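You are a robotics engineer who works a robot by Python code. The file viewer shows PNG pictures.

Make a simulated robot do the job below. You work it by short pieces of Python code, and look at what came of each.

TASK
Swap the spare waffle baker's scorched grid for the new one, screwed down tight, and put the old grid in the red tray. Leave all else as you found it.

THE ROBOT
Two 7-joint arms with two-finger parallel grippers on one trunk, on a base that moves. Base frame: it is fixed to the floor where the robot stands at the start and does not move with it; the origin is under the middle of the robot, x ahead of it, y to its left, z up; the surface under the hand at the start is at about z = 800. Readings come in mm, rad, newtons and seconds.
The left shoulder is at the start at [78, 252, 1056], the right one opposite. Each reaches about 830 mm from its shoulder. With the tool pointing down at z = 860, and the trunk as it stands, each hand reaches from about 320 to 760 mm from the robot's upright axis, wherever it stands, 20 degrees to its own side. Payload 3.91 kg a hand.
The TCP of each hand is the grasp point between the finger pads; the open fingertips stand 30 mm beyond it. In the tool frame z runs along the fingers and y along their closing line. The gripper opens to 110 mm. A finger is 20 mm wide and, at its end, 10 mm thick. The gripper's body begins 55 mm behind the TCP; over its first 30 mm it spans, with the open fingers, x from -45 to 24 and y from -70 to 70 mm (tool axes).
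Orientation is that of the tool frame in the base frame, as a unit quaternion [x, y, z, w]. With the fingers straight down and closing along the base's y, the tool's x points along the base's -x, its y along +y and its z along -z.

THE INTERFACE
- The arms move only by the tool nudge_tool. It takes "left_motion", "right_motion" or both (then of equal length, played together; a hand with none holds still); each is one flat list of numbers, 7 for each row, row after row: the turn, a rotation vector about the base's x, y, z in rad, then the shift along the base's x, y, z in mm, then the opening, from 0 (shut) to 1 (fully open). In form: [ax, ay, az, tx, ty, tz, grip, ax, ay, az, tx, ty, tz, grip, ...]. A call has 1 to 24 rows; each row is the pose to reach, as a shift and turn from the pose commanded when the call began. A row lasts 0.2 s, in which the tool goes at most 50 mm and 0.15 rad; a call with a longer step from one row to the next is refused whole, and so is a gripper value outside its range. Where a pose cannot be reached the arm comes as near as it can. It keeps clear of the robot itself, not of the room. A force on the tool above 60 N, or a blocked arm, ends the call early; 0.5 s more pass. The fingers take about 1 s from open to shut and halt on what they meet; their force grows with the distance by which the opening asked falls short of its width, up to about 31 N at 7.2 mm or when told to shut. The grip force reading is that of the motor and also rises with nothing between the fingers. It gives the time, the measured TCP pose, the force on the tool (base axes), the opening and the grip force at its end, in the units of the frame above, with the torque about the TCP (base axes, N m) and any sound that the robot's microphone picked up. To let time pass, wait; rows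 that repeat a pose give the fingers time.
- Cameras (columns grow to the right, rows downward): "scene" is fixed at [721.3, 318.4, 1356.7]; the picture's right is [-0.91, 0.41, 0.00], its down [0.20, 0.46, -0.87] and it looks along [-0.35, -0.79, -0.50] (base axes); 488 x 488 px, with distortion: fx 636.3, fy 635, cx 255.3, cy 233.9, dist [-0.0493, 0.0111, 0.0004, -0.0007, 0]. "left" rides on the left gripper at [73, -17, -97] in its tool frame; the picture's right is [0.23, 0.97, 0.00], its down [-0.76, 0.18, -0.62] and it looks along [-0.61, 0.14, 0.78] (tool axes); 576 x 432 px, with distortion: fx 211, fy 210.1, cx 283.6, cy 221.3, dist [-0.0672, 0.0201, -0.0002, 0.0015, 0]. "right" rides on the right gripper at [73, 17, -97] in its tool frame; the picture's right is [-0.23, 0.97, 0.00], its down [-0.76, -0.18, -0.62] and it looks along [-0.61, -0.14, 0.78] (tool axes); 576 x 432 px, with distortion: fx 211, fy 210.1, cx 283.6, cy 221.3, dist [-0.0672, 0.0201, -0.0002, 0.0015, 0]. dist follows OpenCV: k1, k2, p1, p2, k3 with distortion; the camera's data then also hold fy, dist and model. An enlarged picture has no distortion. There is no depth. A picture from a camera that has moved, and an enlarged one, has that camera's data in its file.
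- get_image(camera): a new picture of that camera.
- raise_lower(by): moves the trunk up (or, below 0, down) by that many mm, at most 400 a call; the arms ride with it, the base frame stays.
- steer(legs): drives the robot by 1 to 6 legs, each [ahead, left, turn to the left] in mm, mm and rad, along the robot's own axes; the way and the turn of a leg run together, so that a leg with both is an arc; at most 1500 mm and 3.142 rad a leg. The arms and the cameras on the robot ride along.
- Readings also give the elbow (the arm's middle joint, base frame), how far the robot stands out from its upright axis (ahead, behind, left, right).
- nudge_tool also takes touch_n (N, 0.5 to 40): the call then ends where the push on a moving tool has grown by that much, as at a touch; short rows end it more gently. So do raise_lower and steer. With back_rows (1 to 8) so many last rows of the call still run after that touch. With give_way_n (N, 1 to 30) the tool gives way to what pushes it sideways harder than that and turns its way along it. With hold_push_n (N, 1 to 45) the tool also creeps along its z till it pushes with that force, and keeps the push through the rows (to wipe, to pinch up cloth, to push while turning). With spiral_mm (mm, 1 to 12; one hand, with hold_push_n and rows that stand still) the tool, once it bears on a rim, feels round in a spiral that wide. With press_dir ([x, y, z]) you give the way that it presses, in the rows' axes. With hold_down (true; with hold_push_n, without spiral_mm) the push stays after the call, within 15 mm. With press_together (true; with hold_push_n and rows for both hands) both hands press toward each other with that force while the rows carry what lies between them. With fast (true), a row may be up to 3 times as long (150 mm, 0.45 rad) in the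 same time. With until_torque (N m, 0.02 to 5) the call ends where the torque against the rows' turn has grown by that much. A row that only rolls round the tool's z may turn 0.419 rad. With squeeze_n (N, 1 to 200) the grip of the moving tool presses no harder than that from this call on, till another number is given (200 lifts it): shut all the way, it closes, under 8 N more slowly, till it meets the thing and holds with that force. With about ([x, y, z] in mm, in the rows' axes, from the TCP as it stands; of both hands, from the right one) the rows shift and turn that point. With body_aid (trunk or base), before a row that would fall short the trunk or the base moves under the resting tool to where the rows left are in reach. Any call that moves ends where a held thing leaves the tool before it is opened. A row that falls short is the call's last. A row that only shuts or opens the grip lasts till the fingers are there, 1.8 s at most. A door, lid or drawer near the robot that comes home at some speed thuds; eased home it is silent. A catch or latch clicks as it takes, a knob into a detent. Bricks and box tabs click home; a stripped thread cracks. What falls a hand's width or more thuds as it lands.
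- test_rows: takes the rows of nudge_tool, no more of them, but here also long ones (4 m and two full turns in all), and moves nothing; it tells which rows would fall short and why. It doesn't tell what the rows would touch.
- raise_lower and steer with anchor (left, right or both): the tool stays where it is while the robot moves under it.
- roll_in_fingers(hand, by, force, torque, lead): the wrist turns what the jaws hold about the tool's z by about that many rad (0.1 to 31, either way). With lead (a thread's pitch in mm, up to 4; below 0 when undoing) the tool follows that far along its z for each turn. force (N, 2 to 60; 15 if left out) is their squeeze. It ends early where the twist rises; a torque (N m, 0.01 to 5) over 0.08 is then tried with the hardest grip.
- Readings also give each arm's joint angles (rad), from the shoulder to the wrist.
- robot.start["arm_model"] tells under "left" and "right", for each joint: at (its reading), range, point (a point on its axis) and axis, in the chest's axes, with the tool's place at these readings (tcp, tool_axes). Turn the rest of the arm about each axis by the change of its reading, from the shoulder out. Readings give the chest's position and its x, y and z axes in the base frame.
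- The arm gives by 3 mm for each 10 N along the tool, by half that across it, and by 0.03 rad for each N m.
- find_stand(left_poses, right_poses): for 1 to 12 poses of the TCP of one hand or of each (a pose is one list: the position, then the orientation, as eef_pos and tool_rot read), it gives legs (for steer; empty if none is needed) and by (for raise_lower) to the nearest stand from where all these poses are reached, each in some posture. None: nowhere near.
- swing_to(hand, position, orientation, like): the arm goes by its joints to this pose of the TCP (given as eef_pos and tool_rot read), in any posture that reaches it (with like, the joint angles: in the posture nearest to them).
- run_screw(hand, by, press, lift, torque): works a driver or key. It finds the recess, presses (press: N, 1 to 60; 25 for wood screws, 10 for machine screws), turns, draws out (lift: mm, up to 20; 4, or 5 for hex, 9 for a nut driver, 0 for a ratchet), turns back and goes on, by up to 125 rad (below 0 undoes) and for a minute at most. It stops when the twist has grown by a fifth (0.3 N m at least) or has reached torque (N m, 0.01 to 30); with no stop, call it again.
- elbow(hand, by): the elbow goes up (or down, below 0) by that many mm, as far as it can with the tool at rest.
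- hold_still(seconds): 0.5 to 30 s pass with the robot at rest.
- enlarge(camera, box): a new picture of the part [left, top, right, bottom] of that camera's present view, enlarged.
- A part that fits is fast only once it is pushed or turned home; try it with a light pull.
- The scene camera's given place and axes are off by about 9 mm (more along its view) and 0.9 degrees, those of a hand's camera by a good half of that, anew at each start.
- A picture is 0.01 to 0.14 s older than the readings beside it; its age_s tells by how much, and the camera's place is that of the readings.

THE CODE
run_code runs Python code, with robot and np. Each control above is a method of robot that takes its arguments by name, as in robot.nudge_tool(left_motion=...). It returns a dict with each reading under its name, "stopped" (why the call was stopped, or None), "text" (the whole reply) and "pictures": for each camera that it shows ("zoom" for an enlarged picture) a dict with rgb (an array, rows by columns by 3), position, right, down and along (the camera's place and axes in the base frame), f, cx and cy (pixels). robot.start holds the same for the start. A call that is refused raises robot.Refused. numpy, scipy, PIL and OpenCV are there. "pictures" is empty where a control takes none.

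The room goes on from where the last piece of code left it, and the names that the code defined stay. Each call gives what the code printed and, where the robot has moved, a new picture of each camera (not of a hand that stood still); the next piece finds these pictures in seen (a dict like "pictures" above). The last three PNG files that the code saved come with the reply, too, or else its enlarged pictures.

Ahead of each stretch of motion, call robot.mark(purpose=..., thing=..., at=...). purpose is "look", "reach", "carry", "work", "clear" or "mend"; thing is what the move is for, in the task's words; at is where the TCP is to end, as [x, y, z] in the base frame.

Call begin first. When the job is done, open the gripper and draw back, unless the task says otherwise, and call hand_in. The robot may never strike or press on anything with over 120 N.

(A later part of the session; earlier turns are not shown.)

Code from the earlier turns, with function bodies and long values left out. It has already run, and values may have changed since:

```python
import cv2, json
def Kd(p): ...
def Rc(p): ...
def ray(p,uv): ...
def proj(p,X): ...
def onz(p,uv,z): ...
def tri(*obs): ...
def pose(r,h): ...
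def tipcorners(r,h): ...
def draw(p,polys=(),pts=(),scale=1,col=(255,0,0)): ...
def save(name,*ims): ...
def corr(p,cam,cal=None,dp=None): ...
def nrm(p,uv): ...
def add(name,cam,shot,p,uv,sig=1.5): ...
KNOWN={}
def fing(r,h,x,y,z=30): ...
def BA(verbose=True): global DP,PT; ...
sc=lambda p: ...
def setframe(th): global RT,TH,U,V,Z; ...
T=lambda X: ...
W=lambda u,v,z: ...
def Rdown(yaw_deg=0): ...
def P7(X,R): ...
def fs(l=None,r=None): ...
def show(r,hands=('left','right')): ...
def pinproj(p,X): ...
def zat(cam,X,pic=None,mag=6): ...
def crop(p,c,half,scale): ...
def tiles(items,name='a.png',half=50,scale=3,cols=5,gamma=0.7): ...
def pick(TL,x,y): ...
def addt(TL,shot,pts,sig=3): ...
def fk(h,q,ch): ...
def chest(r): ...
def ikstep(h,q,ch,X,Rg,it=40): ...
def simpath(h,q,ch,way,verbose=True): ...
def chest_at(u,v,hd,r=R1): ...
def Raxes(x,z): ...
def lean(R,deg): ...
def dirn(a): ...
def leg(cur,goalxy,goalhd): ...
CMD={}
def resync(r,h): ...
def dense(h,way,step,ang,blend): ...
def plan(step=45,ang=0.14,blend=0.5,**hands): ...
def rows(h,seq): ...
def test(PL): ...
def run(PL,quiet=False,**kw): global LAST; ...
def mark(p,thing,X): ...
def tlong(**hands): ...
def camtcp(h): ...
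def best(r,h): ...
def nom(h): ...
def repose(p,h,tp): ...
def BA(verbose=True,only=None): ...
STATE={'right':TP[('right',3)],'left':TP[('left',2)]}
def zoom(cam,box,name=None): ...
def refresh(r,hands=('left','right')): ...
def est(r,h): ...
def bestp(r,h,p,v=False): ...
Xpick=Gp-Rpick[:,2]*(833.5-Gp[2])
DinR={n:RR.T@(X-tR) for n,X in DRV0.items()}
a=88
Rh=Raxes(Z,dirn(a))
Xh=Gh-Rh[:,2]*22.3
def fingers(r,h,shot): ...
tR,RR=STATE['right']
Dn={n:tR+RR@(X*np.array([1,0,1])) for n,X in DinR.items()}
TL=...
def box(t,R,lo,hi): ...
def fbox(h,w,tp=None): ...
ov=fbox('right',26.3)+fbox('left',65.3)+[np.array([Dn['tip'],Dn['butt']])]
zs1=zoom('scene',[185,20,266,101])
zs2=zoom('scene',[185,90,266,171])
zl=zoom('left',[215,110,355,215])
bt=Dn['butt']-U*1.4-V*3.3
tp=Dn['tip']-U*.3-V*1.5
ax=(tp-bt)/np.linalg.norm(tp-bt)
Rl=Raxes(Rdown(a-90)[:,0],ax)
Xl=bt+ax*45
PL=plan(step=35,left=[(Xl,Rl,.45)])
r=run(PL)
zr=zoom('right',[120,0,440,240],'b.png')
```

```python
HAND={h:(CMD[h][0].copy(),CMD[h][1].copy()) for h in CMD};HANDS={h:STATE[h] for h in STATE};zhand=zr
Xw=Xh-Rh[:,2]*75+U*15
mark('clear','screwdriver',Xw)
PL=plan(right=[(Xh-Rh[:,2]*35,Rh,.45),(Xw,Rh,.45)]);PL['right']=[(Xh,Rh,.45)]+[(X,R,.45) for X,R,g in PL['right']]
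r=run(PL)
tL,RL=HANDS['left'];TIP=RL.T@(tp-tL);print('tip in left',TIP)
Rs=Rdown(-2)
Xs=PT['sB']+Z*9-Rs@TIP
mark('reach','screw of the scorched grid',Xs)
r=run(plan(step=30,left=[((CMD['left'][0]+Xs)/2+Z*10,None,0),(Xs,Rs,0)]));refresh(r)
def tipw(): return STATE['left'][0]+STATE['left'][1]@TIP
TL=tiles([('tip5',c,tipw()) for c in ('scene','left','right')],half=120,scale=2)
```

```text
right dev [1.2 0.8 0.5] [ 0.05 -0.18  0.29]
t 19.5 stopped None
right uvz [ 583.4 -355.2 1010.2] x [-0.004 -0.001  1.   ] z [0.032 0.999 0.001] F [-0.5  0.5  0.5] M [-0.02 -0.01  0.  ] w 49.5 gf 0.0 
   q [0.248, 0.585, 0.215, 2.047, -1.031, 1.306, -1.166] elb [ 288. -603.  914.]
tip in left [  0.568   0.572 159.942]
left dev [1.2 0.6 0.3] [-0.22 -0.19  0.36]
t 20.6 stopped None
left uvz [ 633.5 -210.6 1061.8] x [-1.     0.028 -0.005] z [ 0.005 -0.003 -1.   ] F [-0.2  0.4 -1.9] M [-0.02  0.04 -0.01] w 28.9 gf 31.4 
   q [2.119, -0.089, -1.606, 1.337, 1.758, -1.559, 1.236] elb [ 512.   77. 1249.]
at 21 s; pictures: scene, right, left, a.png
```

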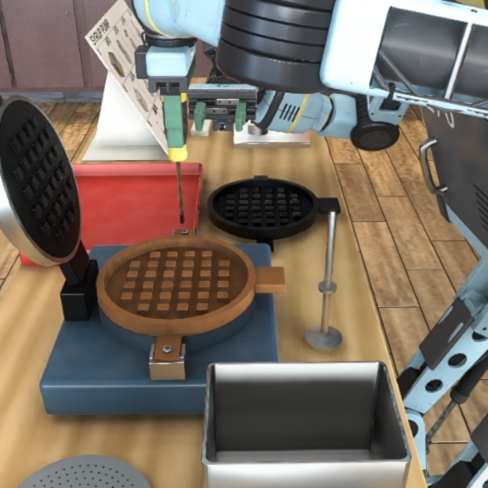

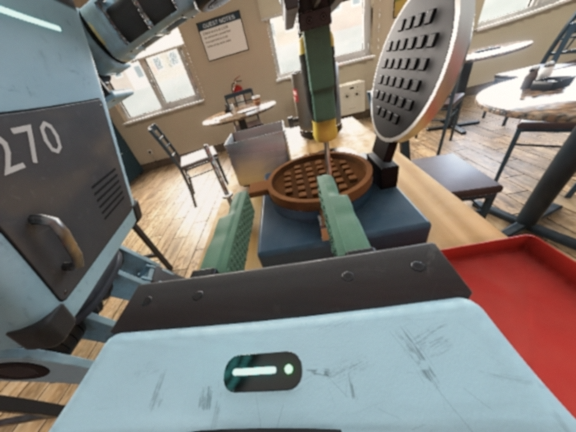

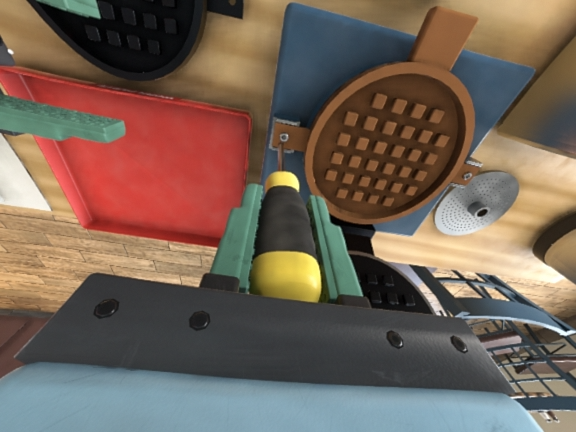

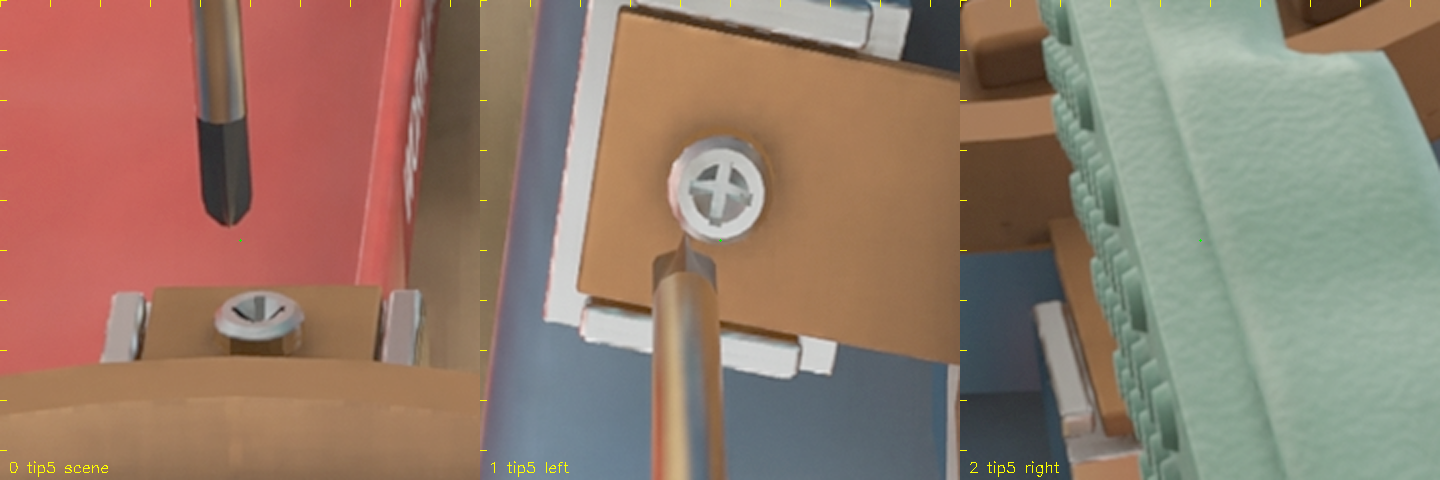

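```python
def pk(TL,x,y):
    n,cam,q,uv=pick(TL,x,y);return corr(q,cam),uv
tipm,e=tri(pk(TL,230,226),pk(TL,684,235));scm,e2=tri(pk(TL,259,309),pk(TL,720,193))
print(T(tipm),e,T(scm),e2,T(tipm-scm));tL,RL=STATE['left'];print(RL.T@(tipm-tL))
n,cam,q,uv=pick(TL,720,193);add('sB','left',5,q,uv,2)
za=zoom('scene',[100,60,270,230]);zb=zoom('left',[190,120,400,310])
axl=[np.array([tL-RL[:,2]*50,tL+RL[:,2]*160])]
save('a.png',draw(sc(za),axl+fbox('left',28.9),scale=2));save('b.png',draw(corr(zb,'left'),axl+fbox('left',28.9),scale=2))
```

```text
[ 634.333 -214.735  902.019] [0.6, 0.6] [ 631.748 -211.485  892.544] [0.1, 0.1] [ 2.584 -3.25   9.476]
[ -0.496  -3.1   160.242]
at 21 s; pictures: a.png, b.png
```

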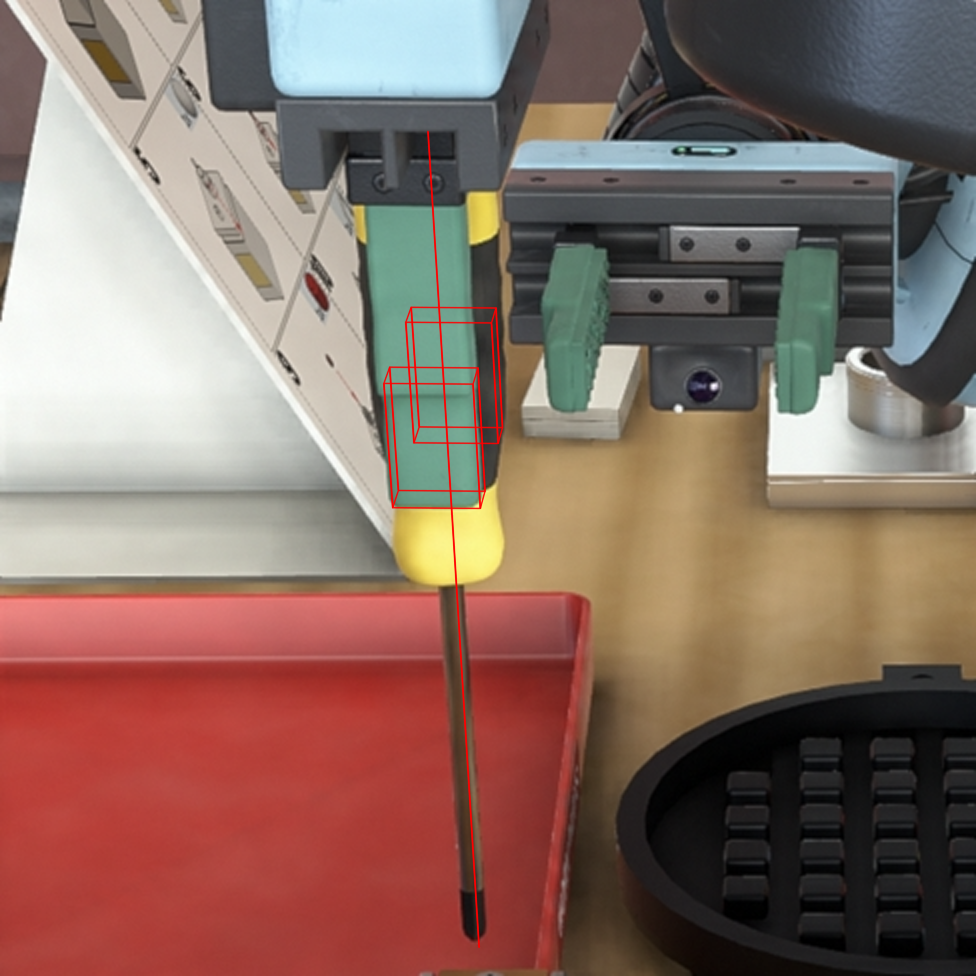

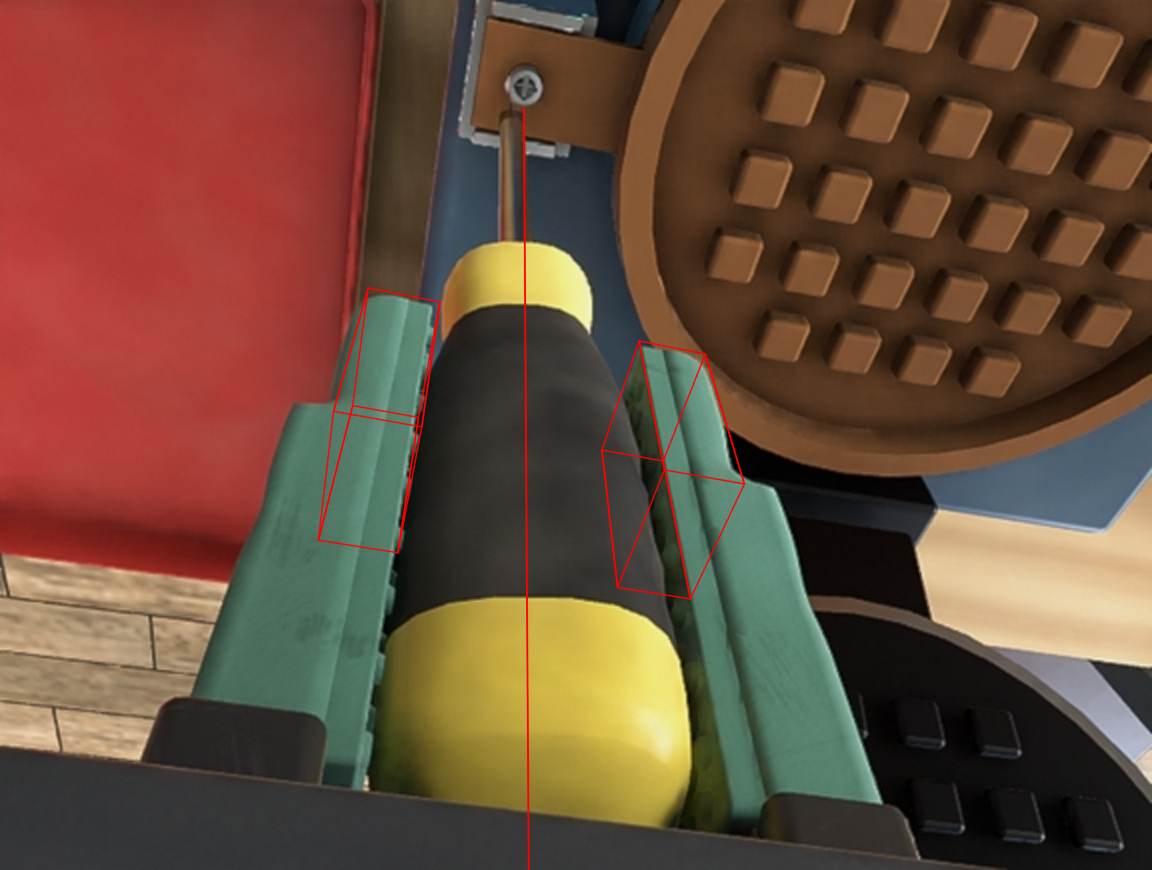

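```python
TIP=RL.T@(tipm-tL)
def brief(r): print([l for l in r['text'].split('\n') if not l.startswith(('left_','right_','chest','stands','robot x','trunk'))])
dR=Rdown(-2)@RL.T
Rn=dR@CMD['left'][1];Xn=CMD['left'][0]+(scm+Z*5-tipm)-(dR@RL@TIP-RL@TIP)
mark('reach','screw of the scorched grid',Xn)
r=run({'left':[(Xn,Rn,0)]})
TL=tiles([('tip',c,tipw()) for c in ('scene','left')],half=80,scale=3);print(T(tipw()-scm))
```

```text
left dev [1.3 1.1 0.6] [-0.45  0.08  0.19]
t 21.2 stopped None
left uvz [ 631.3 -207.8 1057.7] x [-0.999  0.04   0.005] z [-0.005 -0.005 -1.   ] F [-0.2  0.9 -1.8] M [0.01 0.01 0.  ] w 28.9 gf 30.9 
   q [2.11, -0.08, -1.607, 1.351, 1.758, -1.557, 1.232] elb [ 513.   78. 1248.]
[-0.639 -0.207  5.223]
at 21 s; pictures: scene, left, a.png
```

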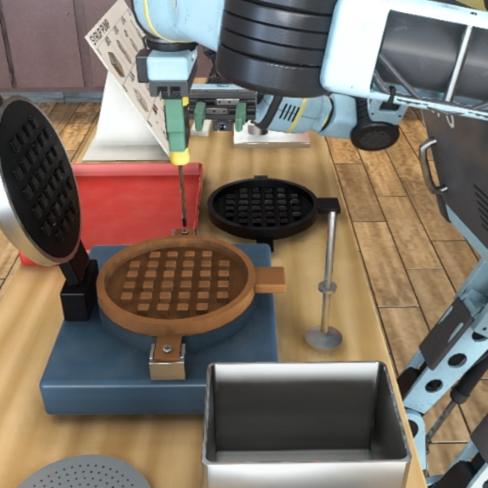

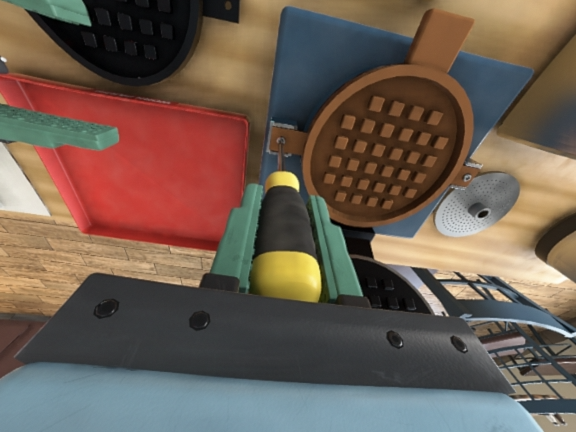

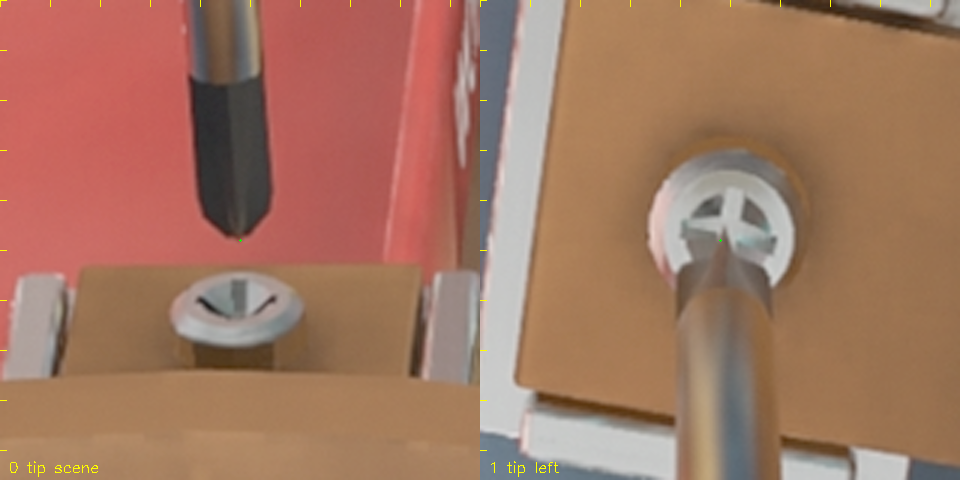

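```python
BOXA=[127,308,208,389];BOXB=[145,192,226,273];BOXT=[225,240,306,321]
REF={'A':zoom('scene',BOXA),'B':zoom('scene',BOXB),'T':zoom('scene',BOXT)}
mark('work','screw of the scorched grid',Xn)
r=robot.run_screw(hand='left',by=-9.4,press=10,lift=4);LAST=r;brief(r);show(r,('left',));resync(r,'left')
TL=tiles([('tip',c,scm+Z*3) for c in ('scene','left')],half=80,scale=3);print(T(tipw()-scm))
```

```text
['t: 75.1', 'turned: -2.635']
t 75.1 stopped None
left uvz [ 633.1 -211.7 1056. ] x [-0.467 -0.884  0.005] z [-0.015  0.002 -1.   ] F [-0.3 -0.3 -0.6] M [-0.01  0.01 -0.02] w 28.9 gf 30.9 
   q [1.747, -0.168, -1.147, 1.325, 1.272, -1.962, 2.325] elb [ 515.   52. 1141.]
[1.634 0.061 3.16 ]
at 75 s; pictures: scene, left, a.png
```

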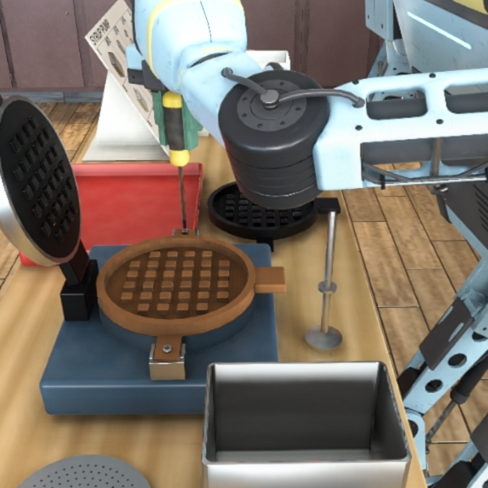

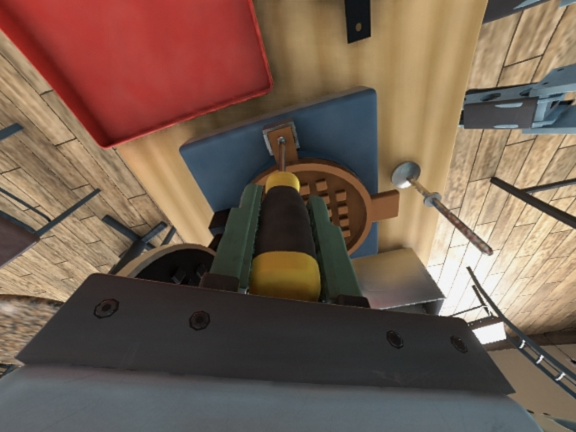

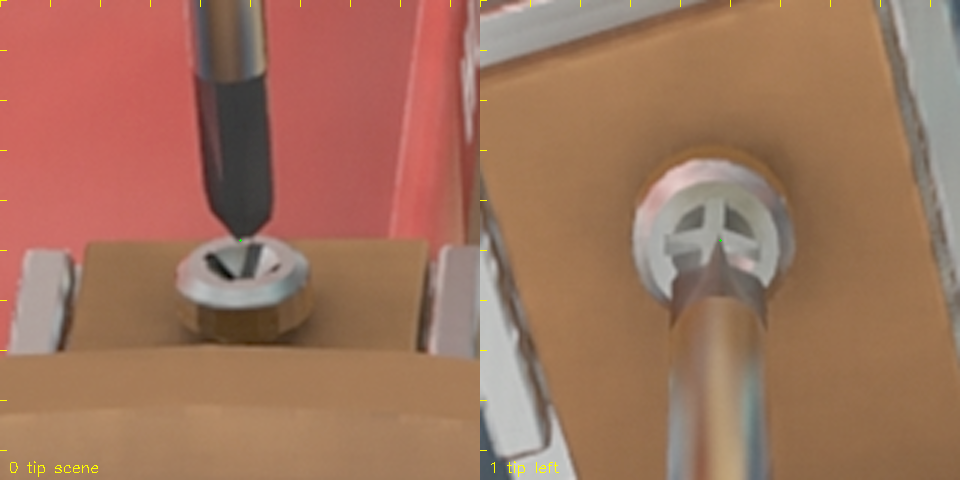

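```python
print(r['text'])
nb=zoom('scene',BOXB);c=proj(sc(nb),scm)[0]
qa,qb=crop(REF['B'],c,90,4),crop(nb,c,90,4);save('a.png',qa['rgb'][200:520],qb['rgb'][200:520])
print(qa['f']/np.linalg.norm(scm-sc(qa)['position']))
tipm2,e=tri(pk(TL,243,238),pk(TL,720,238));sc2,e2=tri(pk(TL,244,262),pk(TL,715,243));print(T(tipm2),e,T(sc2),e2);tL,RL=STATE['left'];print(RL.T@(tipm2-tL))
zl=zoom('left',[225,105,345,195],'b.png')
```

```text
t: 75.1
left_eef_pos: [504.6, -437.0, 1056.0]
left_tool_rot: [-0.34, 0.94, 0.006, -0.005]
left_force: [-0.4, -0.2, -0.6]
left_ft_torque: [-0.01, 0.01, -0.02]
left_grip_width: 28.9
left_grip_force: 30.9
left_joint angles: [1.747, -0.168, -1.147, 1.325, 1.272, -1.962, 2.325]
left_elbow: [496.0, -148.0, 1141.3]
right_eef_pos: [404.1, -550.8, 1010.6]
right_tool_rot: [0.592, 0.386, 0.594, -0.384]
right_force: [0.2, -0.5, 0.2]
right_ft_torque: [0.02, 0.02, -0.01]
right_grip_width: 49.5
right_grip_force: 0.1
right_joint angles: [0.251, 0.586, 0.216, 2.053, -1.03, 1.304, -1.161]
right_elbow: [36.9, -667.8, 913.8]
trunk travel left (down, up): [-447.0, 67.0]
robot x, y, heading: [93.2, -228.5, -0.233]
stands out: [506.0, 280.0, 315.0, 510.0]
chest position: [126.1, -234.9, 1195.6]
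chest axes: [[0.9078, -0.217, -0.3588], [0.2325, 0.9726, 0.0], [0.349, -0.0834, 0.9334]]
turned: -2.635
16.517129660367278
[ 631.694 -211.676  895.803] [0.1, 0.1] [ 631.939 -210.96   894.009] [0.3, 0.3]
[  0.515  -1.723 160.17 ]
at 75 s; pictures: a.png, b.png
```

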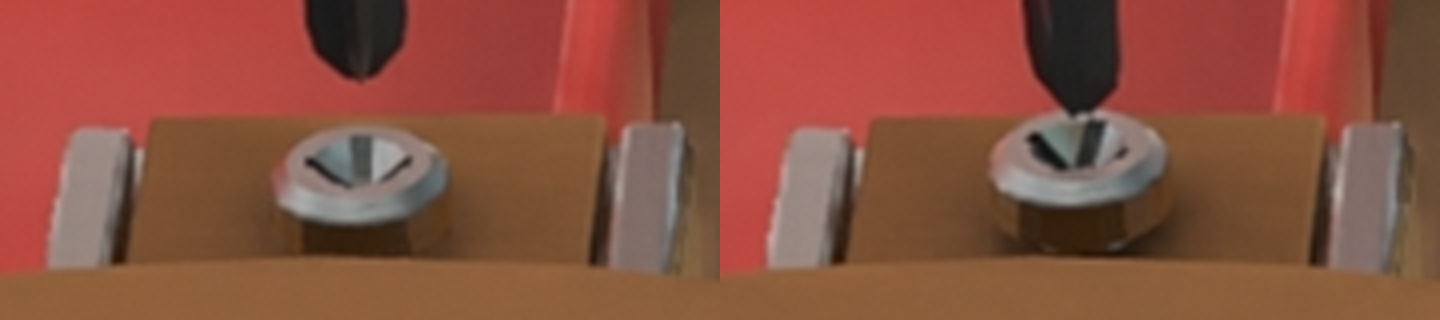

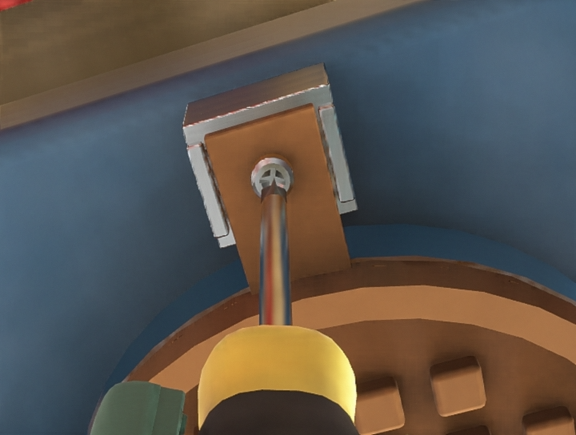

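```python
TIP=RL.T@(tipm2-tL);scB=scm.copy();scA=PT['sA']+(scm-PT['sB'])*.5
Rs=Rdown(-10);XA=scA+Z*5.5-Rs@TIP
X0=CMD['left'][0]
PL=plan(left=[(X0+Z*42,None,0),(XA+Z*38,Rs,0),(XA,Rs,0)],blend=.35);o=test(PL)
print([T(X+R@TIP).round().tolist() for X,R,g in PL['left']])
if 'every row' in o['text']:
    mark('reach','second screw of the scorched grid',XA);r=run(PL)
    TL=tiles([('tip',c,scA+Z*3) for c in ('scene','left')],half=80,scale=3);print(T(tipw()-scA))
```

```text
12 rows: every row is in reach
[[632.0, -211.0, 919.0], [632.0, -194.0, 937.0], [632.0, -166.0, 938.0], [632.0, -138.0, 937.0], [632.0, -110.0, 937.0], [632.0, -82.0, 937.0], [632.0, -53.0, 937.0], [631.0, -25.0, 937.0], [631.0, 3.0, 937.0], [631.0, 31.0, 936.0], [631.0, 43.0, 918.0], [631.0, 44.0, 898.0]]
left dev [-0.4 -0.8 -1.2] [ 0.1  -0.03 -0.21]
t 78.0 stopped None
left uvz [ 631.5   45.8 1057. ] x [-0.984  0.176  0.001] z [-0.     0.002 -1.   ] F [ 1.3 -0.1 -0.7] M [-0.02 -0.01  0.05] w 28.9 gf 31.4 
   q [1.927, 0.593, -1.386, 1.773, 1.599, -1.749, 0.845] elb [ 449.  289. 1193.]
[-0.309 -0.541  4.252]
at 78 s; pictures: scene, right, left, a.png
```

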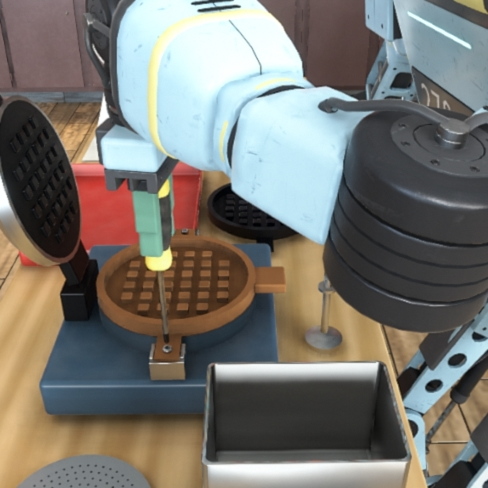

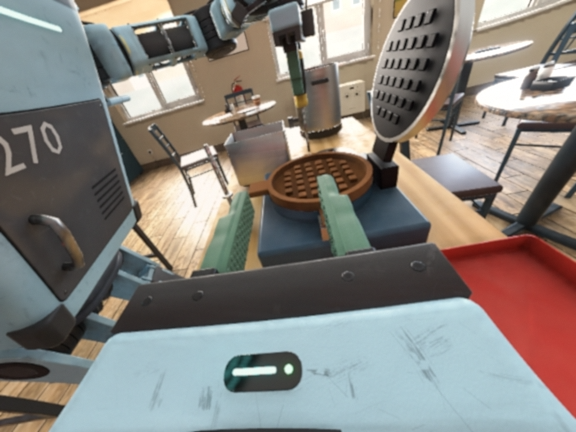

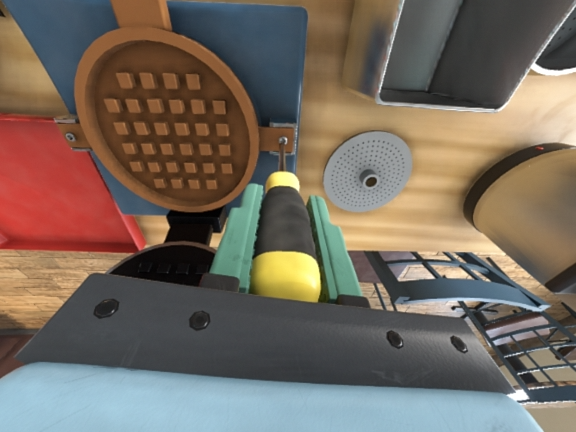

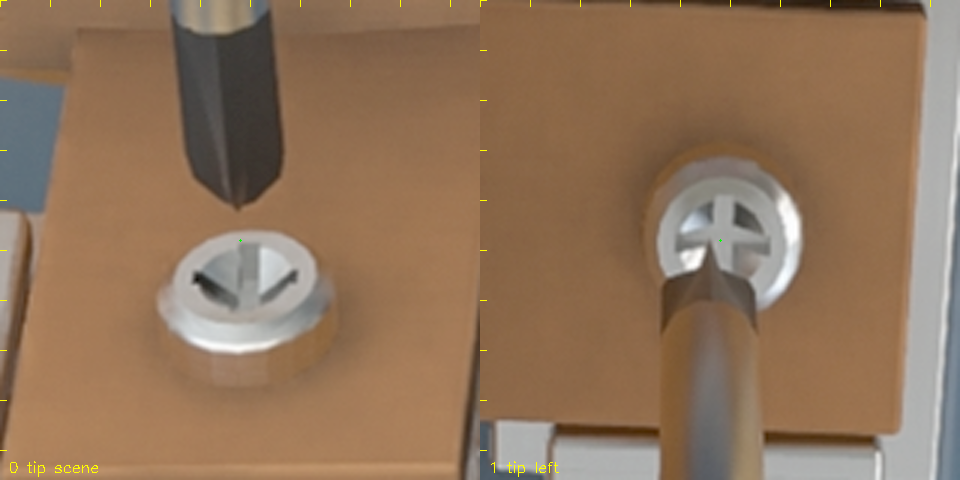

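```python
t1,e=tri(pk(TL,238,208),pk(TL,711,243));scA,e2=tri(pk(TL,245,276),pk(TL,722,239));print(T(t1),e,T(scA),e2,T(t1-scA))
n,cam,q,uv=pick(TL,722,239);add('sA','left',6,q,uv,3)
REF['LA']=zoom('left',[225,100,345,190]);REF['Lall']=zoom('left',[40,0,330,218])
assert np.linalg.norm((t1-scA)[:2])<1.8
mark('work','second screw of the scorched grid',XA)
r=robot.run_screw(hand='left',by=-3.0,press=10,lift=4);LAST=r;brief(r);show(r,('left',));resync(r,'left')
TL=tiles([('tip',c,scA+Z*3) for c in ('scene','left')],half=80,scale=3);print(T(tipw()-scA))
```

```text
[631.13   43.489 897.705] [0.3, 0.3] [631.536  44.304 893.223] [0.4, 0.4] [-0.406 -0.815  4.482]
['t: 127.7', 'turned: -2.967']
t 127.7 stopped None
left uvz [ 631.    44.8 1051.5] x [-0.933  0.359 -0.001] z [ 0.004  0.006 -1.   ] F [-0.4  0.2 -0.8] M [ 0.01 -0.08 -0.02] w 28.9 gf 31.1 
   q [1.758, 0.557, -1.183, 1.78, 1.47, -1.888, 0.656] elb [ 452.  281. 1149.]
[-1.028 -0.423 -2.057]
at 128 s; pictures: scene, right, left, a.png
```

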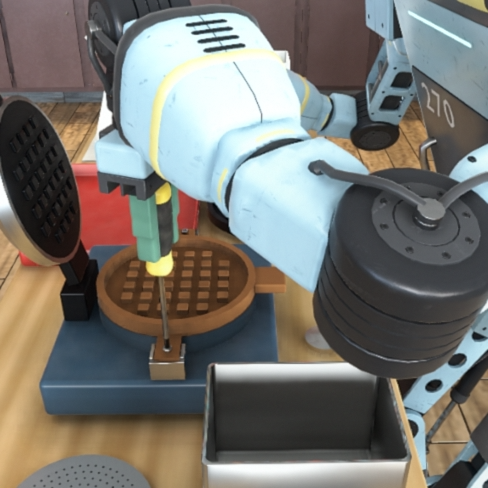

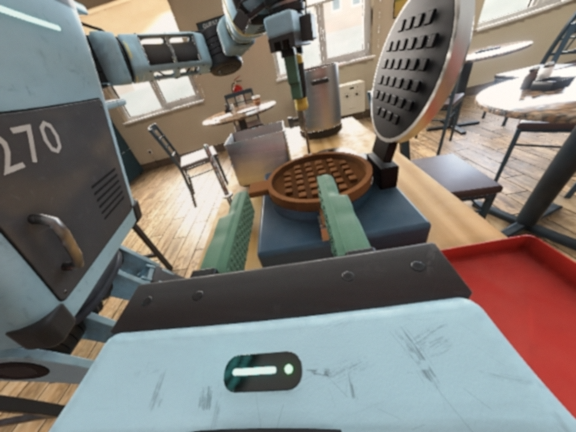

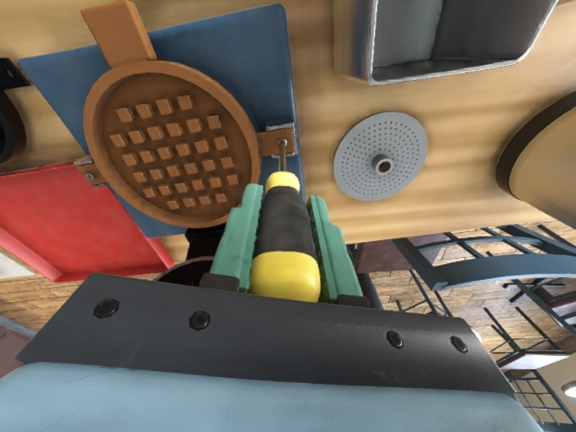

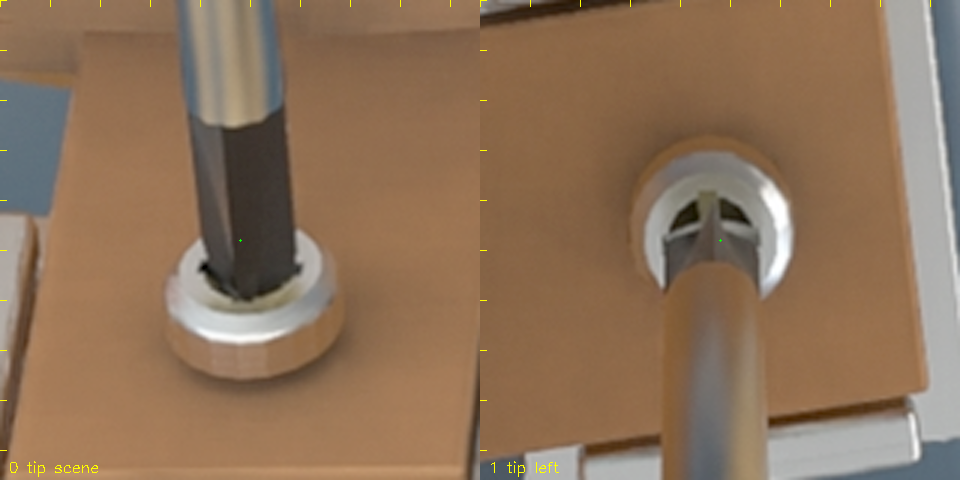

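```python
print(T(scA))
G={'earA1':W(631.5-14,55,888.5),'earA2':W(631.5+14,55,888.5),'tab-':W(494,-106,898),'tab+':W(494,-61,898)}
TL=tiles([(n,c,G[n]) for c in ('scene','left') for n in G],half=60,scale=3,cols=4)
zoom('left',[50,0,330,210],'b.png');save('c.png',REF['T']['rgb'],REF['A']['rgb'])
```

```text
[631.536  44.304 893.223]
at 128 s; pictures: a.png, b.png, c.png
```

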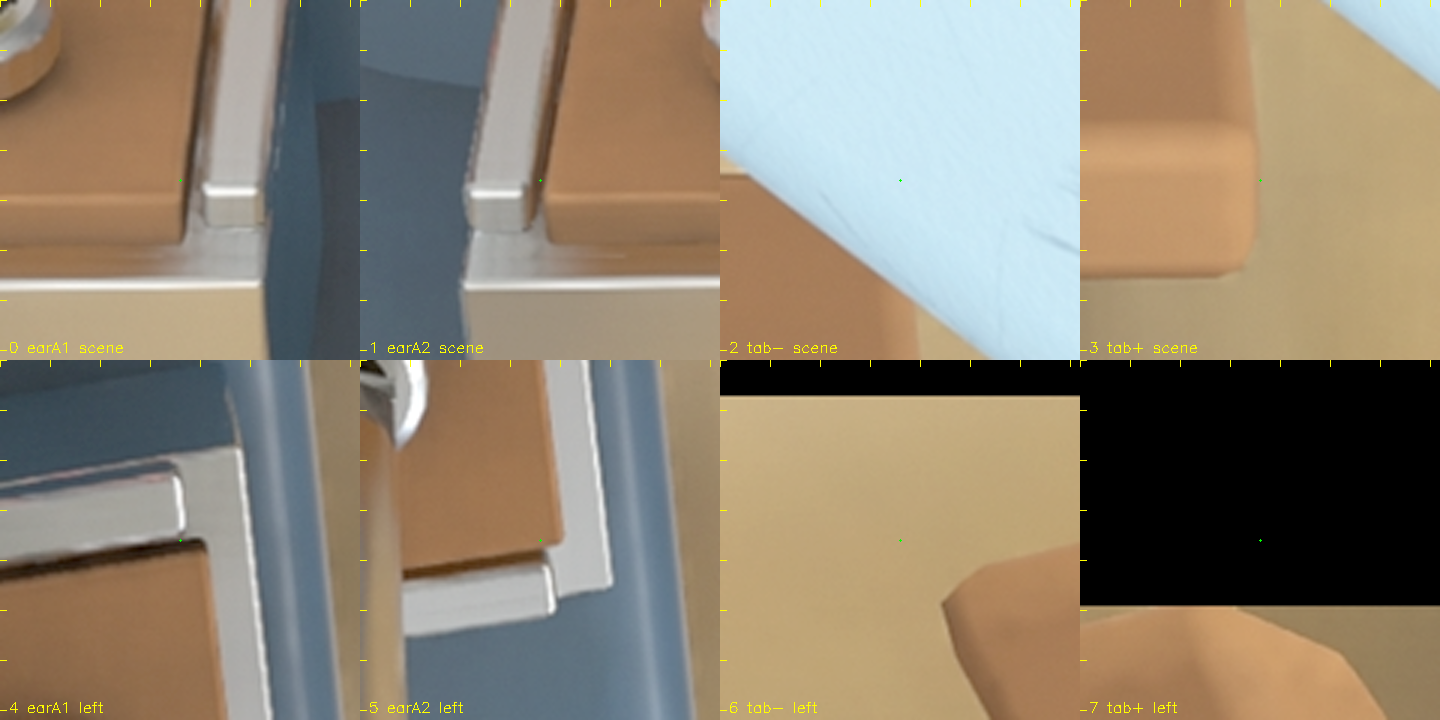

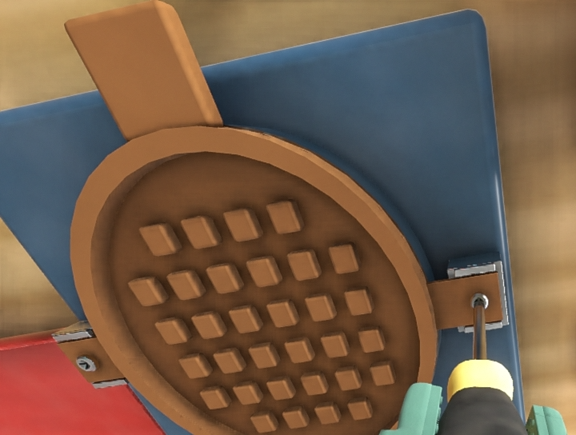

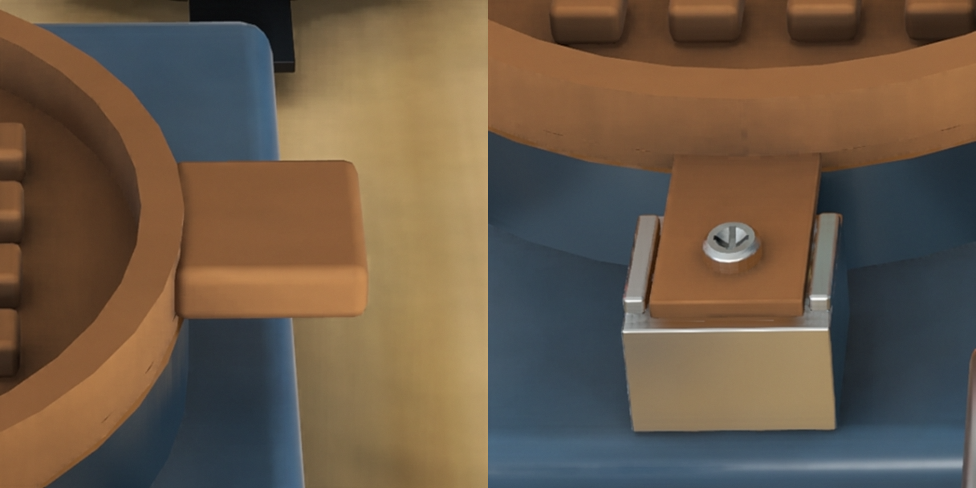

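```python
for n,a_,b_ in [('ear1',(186,197),(207,540)),('ear2',(545,197),(564,544)),('rail1',(203,190),(185,535)),('rail2',(525,194),(551,562)),('post1',(263,284),(241,447)),('post2',(463,287),(613,585)),('tab+',(1252,140),(1228,612))]:
    X,e=tri(pk(TL,*a_),pk(TL,*b_));print(n,T(X),e);G[n]=X
pT=sc(REF['T'])
for uv in [(357,162),(366,268),(181,163),(178,268)]: print(T(onz(pT,uv,902)))
def onv(p,uv,v):
    o,d_=ray(p,uv);return o+d_*(v-o@V)/(d_@V)
for uv in [(270,268),(270,318)]: print(T(onv(pT,uv,-63.5)))
pA=sc(REF['A'])
for uv in [(262,68),(260,156),(262,20)]: print(T(onv(pA,uv,16.5)))
XPARK=W(415,285,1130);RPARK=Rdown(-15)
Rq=Rdown(-90)
XB=W(*T(scB)[:2],888.5+30+14)
XL0=CMD['left'][0]
PL=plan(left=[(XL0+Z*55,None,0),(XPARK,RPARK,0)],right=[(XB+Z*35,Rq,.2),(XB,Rq,.2)]);o=test(PL)
print([T(X+R@TIP).round().tolist() for X,R,g in PL['left']])
print([T(X+R@np.array([0,0,30])).round().tolist() for X,R,g in PL['right']])
tlong(left=[(XPARK,RPARK,0)]*8,right=[(XB+Z*35,Rq,.2),(XB,Rq,.2),(XB+Z*40,Rq,0),(PT['h1']+Z*120,Rq,0),(PT['h1']+Z*32,Rq,0),(PT['h1']+Z*120,Rq,0),(scA+Z*90,Rq,0),(scA+Z*26,Rq,0)])
```

```text
ear1 [617.345  56.612 888.633] [0.3, 0.3]
ear2 [645.443  56.57  888.712] [0.5, 0.5]
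rail1 [616.713  55.278 888.067] [0.6, 0.6]
rail2 [646.802  55.556 888.056] [0.4, 0.4]
post1 [612.936  59.518 884.283] [0.6, 0.6]
post2 [650.375  59.639 884.343] [0.5, 0.5]
tab+ [495.283 -63.525 899.241] [0.8, 0.8]
[ 494.236 -100.325  902.   ]
[494.607 -60.963 902.   ]
[ 532.026 -100.548  902.   ]
[533.302 -61.591 902.   ]
[514.266 -63.5   900.436]
[514.109 -63.5   887.733]
[629.22   16.5   910.318]
[631.026  16.5   889.137]
[628.46  16.5  921.61]
14 rows: every row is in reach
[[630.0, 44.0, 907.0], [627.0, 48.0, 933.0], [615.0, 61.0, 946.0], [597.0, 81.0, 950.0], [577.0, 103.0, 952.0], [558.0, 125.0, 954.0], [538.0, 146.0, 956.0], [518.0, 168.0, 958.0], [499.0, 190.0, 961.0], [479.0, 212.0, 963.0], [459.0, 233.0, 965.0], [440.0, 255.0, 967.0], [423.0, 274.0, 969.0], [414.0, 283.0, 970.0]]
[[585.0, -319.0, 1006.0], [589.0, -307.0, 998.0], [593.0, -296.0, 991.0], [597.0, -286.0, 984.0], [601.0, -276.0, 977.0], [605.0, -266.0, 970.0], [609.0, -257.0, 964.0], [613.0, -248.0, 958.0], [618.0, -240.0, 953.0], [622.0, -232.0, 948.0], [626.0, -223.0, 943.0], [630.0, -216.0, 937.0], [631.0, -212.0, 919.0], [632.0, -211.0, 902.0]]
every row is in reach
at 128 s; pictures: scene
```

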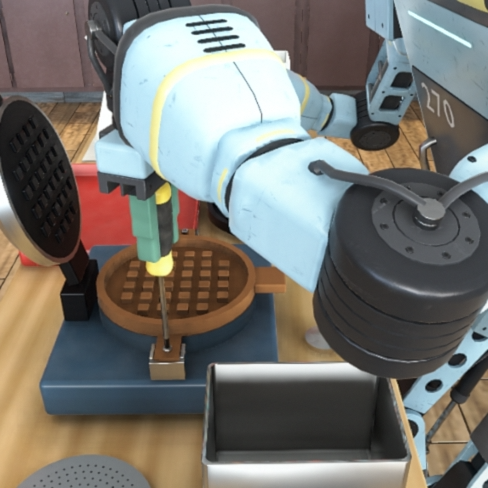

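```python
XPARK=W(415,285,1140)
PL=plan(left=[(XL0+Z*95,None,0),(XPARK,RPARK,0)],right=[(XB+Z*35,Rq,.2),(XB,Rq,.2)]);o=test(PL)
if 'every row' in o['text']:
    mark('reach','screw of the scorched grid',XB-Z*13);r=run(PL)
    def look(X,h='right',w=None,name='a.png',mag=(5,3.5),extra=(),pts=()):
        w=LAST[h+'_grip_width'] if w is None else w
        t,R=STATE[h];ov=fbox(h,w)+[np.array([t+R[:,2]*30,t+R[:,2]*max(31,(X-t)@R[:,2])])]+list(extra)
        a=corr(zat('scene',X,mag=mag[0]),'scene');b=corr(zat(h,X,mag=mag[1]),h)
        A=draw(a,ov,[X]+list(pts));B=draw(b,ov,[X]+list(pts));H=max(len(A),len(B))
        save(name,*[cv2.copyMakeBorder(i,0,H-len(i),0,0,0) for i in (A,B)]);return a,b
    look(scB+Z*1)
    TL=tiles([('s',c,scB+Z*1) for c in ('scene','right')],'b.png',half=120,scale=2)
```

```text
14 rows: every row is in reach
left dev [ 1.1  0.5 -0.5] [0.06 0.43 0.12]
right dev [ 1.4 -0.8  0.1] [-0.08  0.34 -0.03]
t 131.0 stopped None
left uvz [ 415.8  286.  1138.1] x [-0.966  0.258  0.008] z [-0.008  0.001 -1.   ] F [-1.6 -0.3 -0.5] M [-0.   -0.02  0.01] w 28.9 gf 30.4 
   q [2.239, 1.548, -1.384, 2.22, 1.894, -1.958, 0.321] elb [ 165.  415. 1209.]
right uvz [ 632.6 -211.7  932.4] x [-0.001  1.    -0.001] z [-0.006 -0.001 -1.   ] F [-0.  -0.4  0.4] M [0.02 0.03 0.05] w 23.1 gf 0.1 
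   q [1.491, 0.506, -1.234, 1.869, -1.908, 1.782, -0.152] elb [ 559. -507. 1068.]
at 131 s; pictures: scene, right, left, a.png, b.png
```

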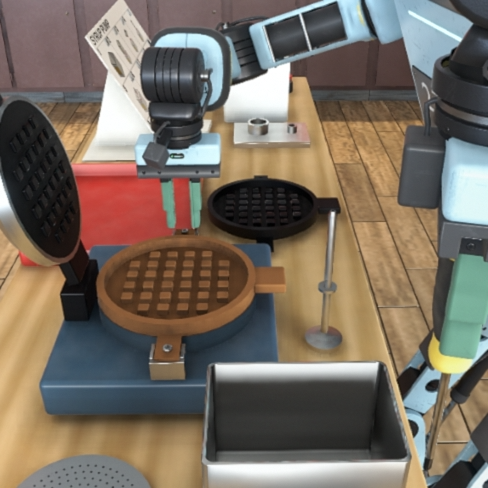

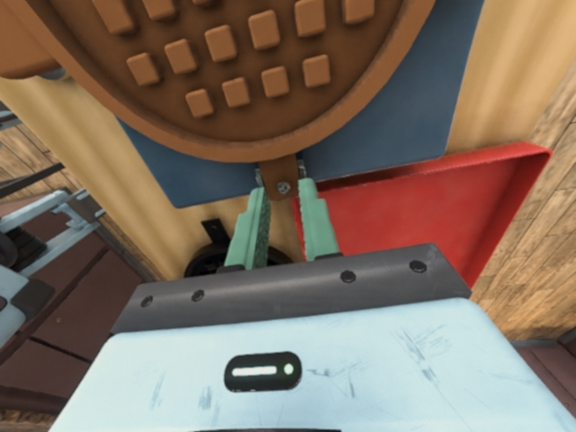

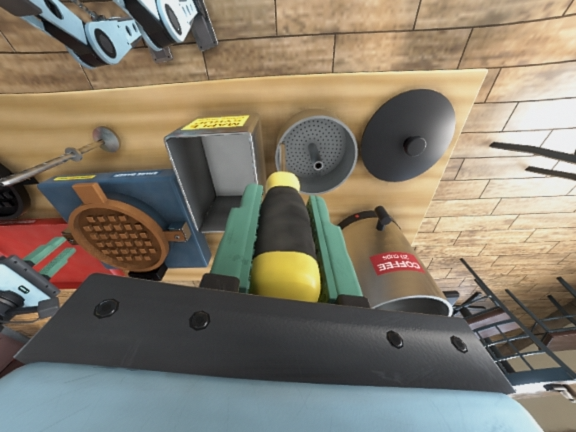

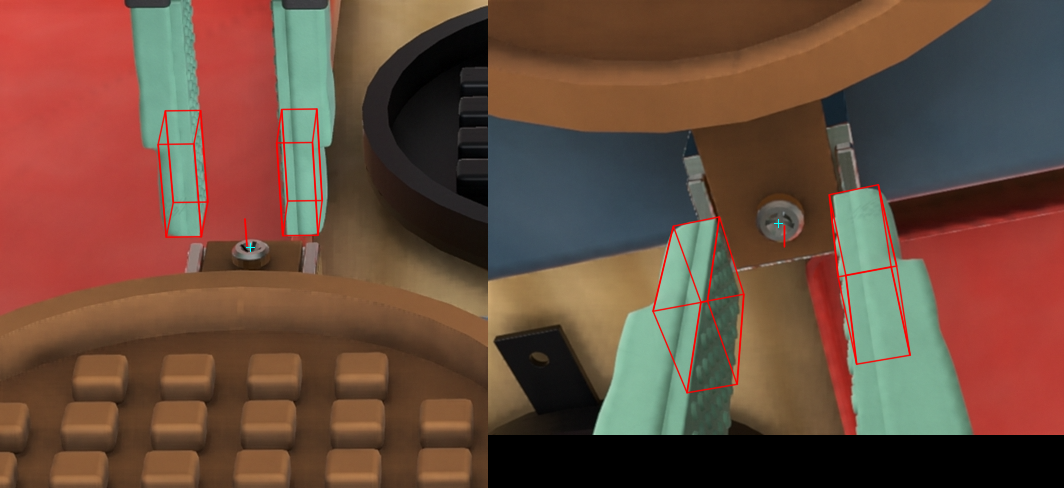

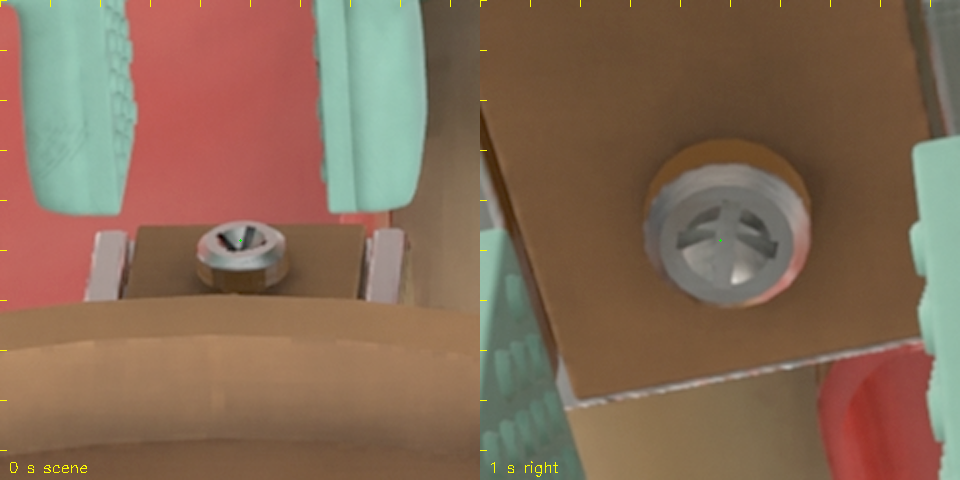

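```python
def goal(h,X,R):
    # command that brings the measured pose to (X,R)
    t,Rm=STATE[h];return CMD[h][0]+(X-t),R@Rm.T@CMD[h][1]
n,cam,q,uv=pick(TL,727,243);sm=onz(corr(q,'right'),uv,894.0);print(T(sm))
Xg=W(*T((sm+scB)/2)[:2],919.4)
Xc,Rc_=goal('right',Xg,Rq)
mark('reach','screw of the scorched grid',Xg)
r=run(plan(step=10,right=[(Xc,Rc_,.18)]));CB=CMD['right'];SB=STATE['right']
look(scB+Z*1,name='a.png')
mark('work','screw of the scorched grid',Xg+Z*6)
r=robot.roll_in_fingers(hand='right',by=-25,force=15,lead=-2.0);LAST=r;brief(r);show(r,('right',));resync(r,'right')
look(scB+Z*1,name='b.png');
```

```text
[ 632.136 -211.458  894.   ]
right dev [0.6 0.2 0.3] [-0.15  0.12 -0.09]
t 131.9 stopped None
right uvz [ 631.1 -211.   919.7] x [ 0.001  1.    -0.002] z [ 0.003 -0.002 -1.   ] F [ 0.2 -0.1 -0.6] M [ 0.02 -0.01  0.01] w 20.6 gf 0.1 
   q [1.471, 0.503, -1.251, 1.871, -1.941, 1.759, -0.148] elb [ 556. -508. 1065.]
['t: 175.4', 'fingers rolled: -21.293', 'strokes: 8', 'stopped: the grip shut on nothing']
t 175.4 stopped the grip shut on nothing
right uvz [ 633.2 -212.8  928.1] x [-0.621 -0.784  0.005] z [-0.014  0.005 -1.   ] F [ 0.1  0.7 -0.1] M [-0.04  0.03 -0.05] w 0.0 gf 18.0 
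   q [1.67, 0.545, -1.47, 1.868, -1.782, 1.599, -2.574] elb [ 571. -516. 1114.]
at 175 s; pictures: scene, right, a.png, b.png
```

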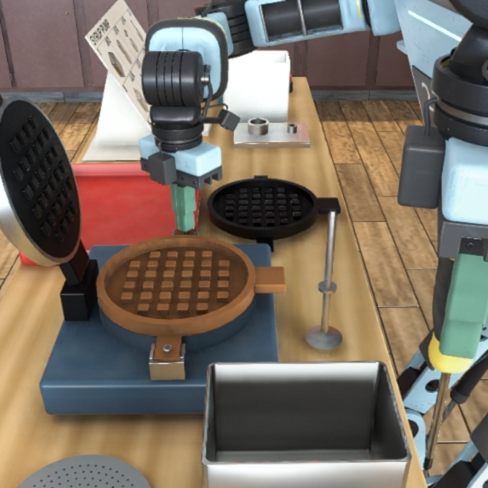

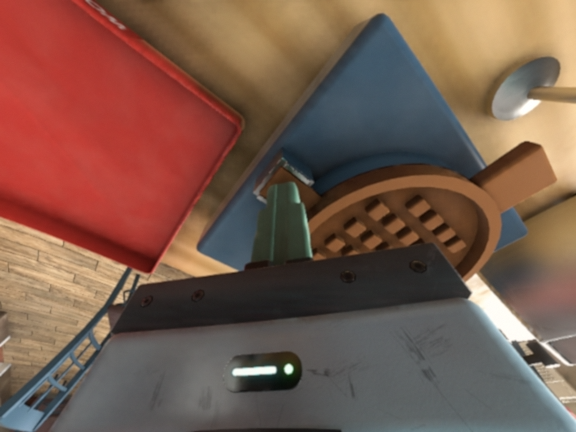

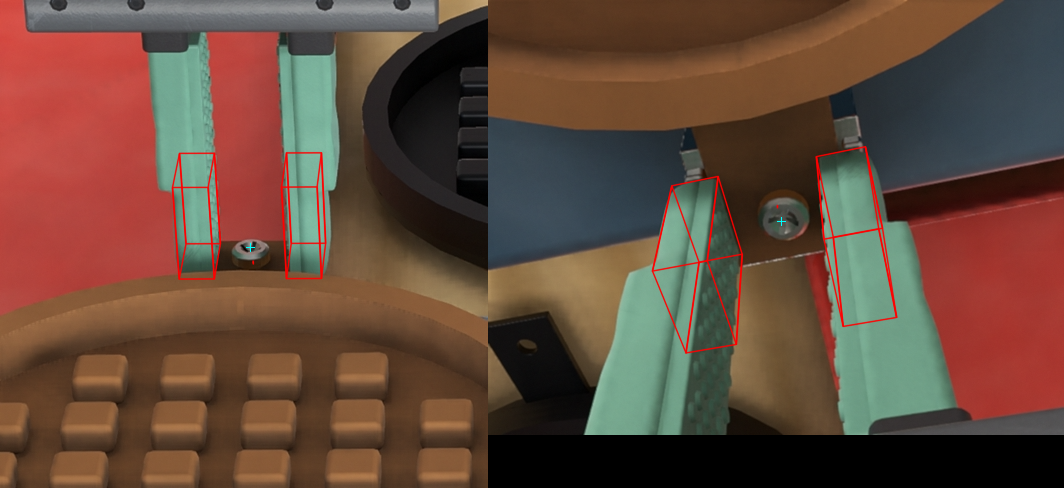

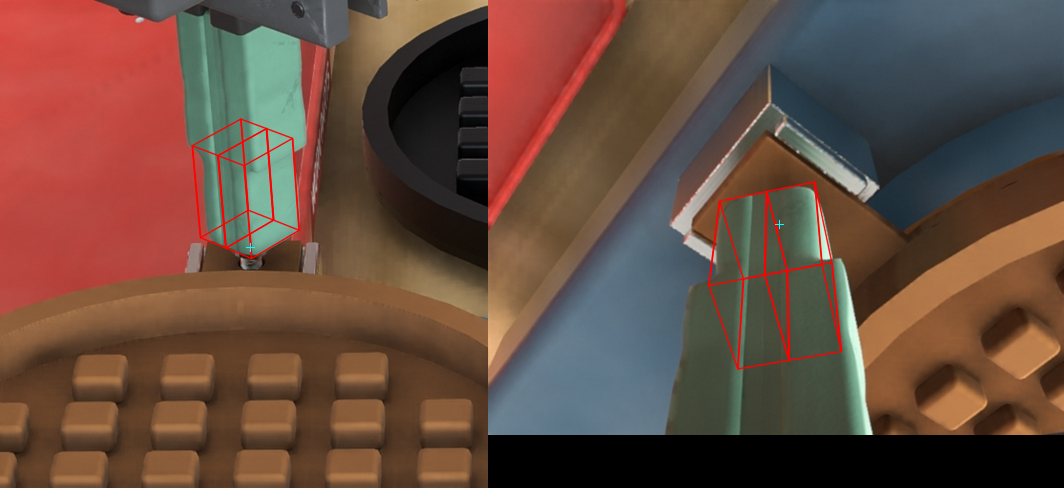

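```python
refresh(r)
TL=tiles([('s',c,scB+Z*1) for c in ('scene','left')],'a.png',half=80,scale=4,gamma=.6)
```

```text
at 175 s; pictures: a.png
```

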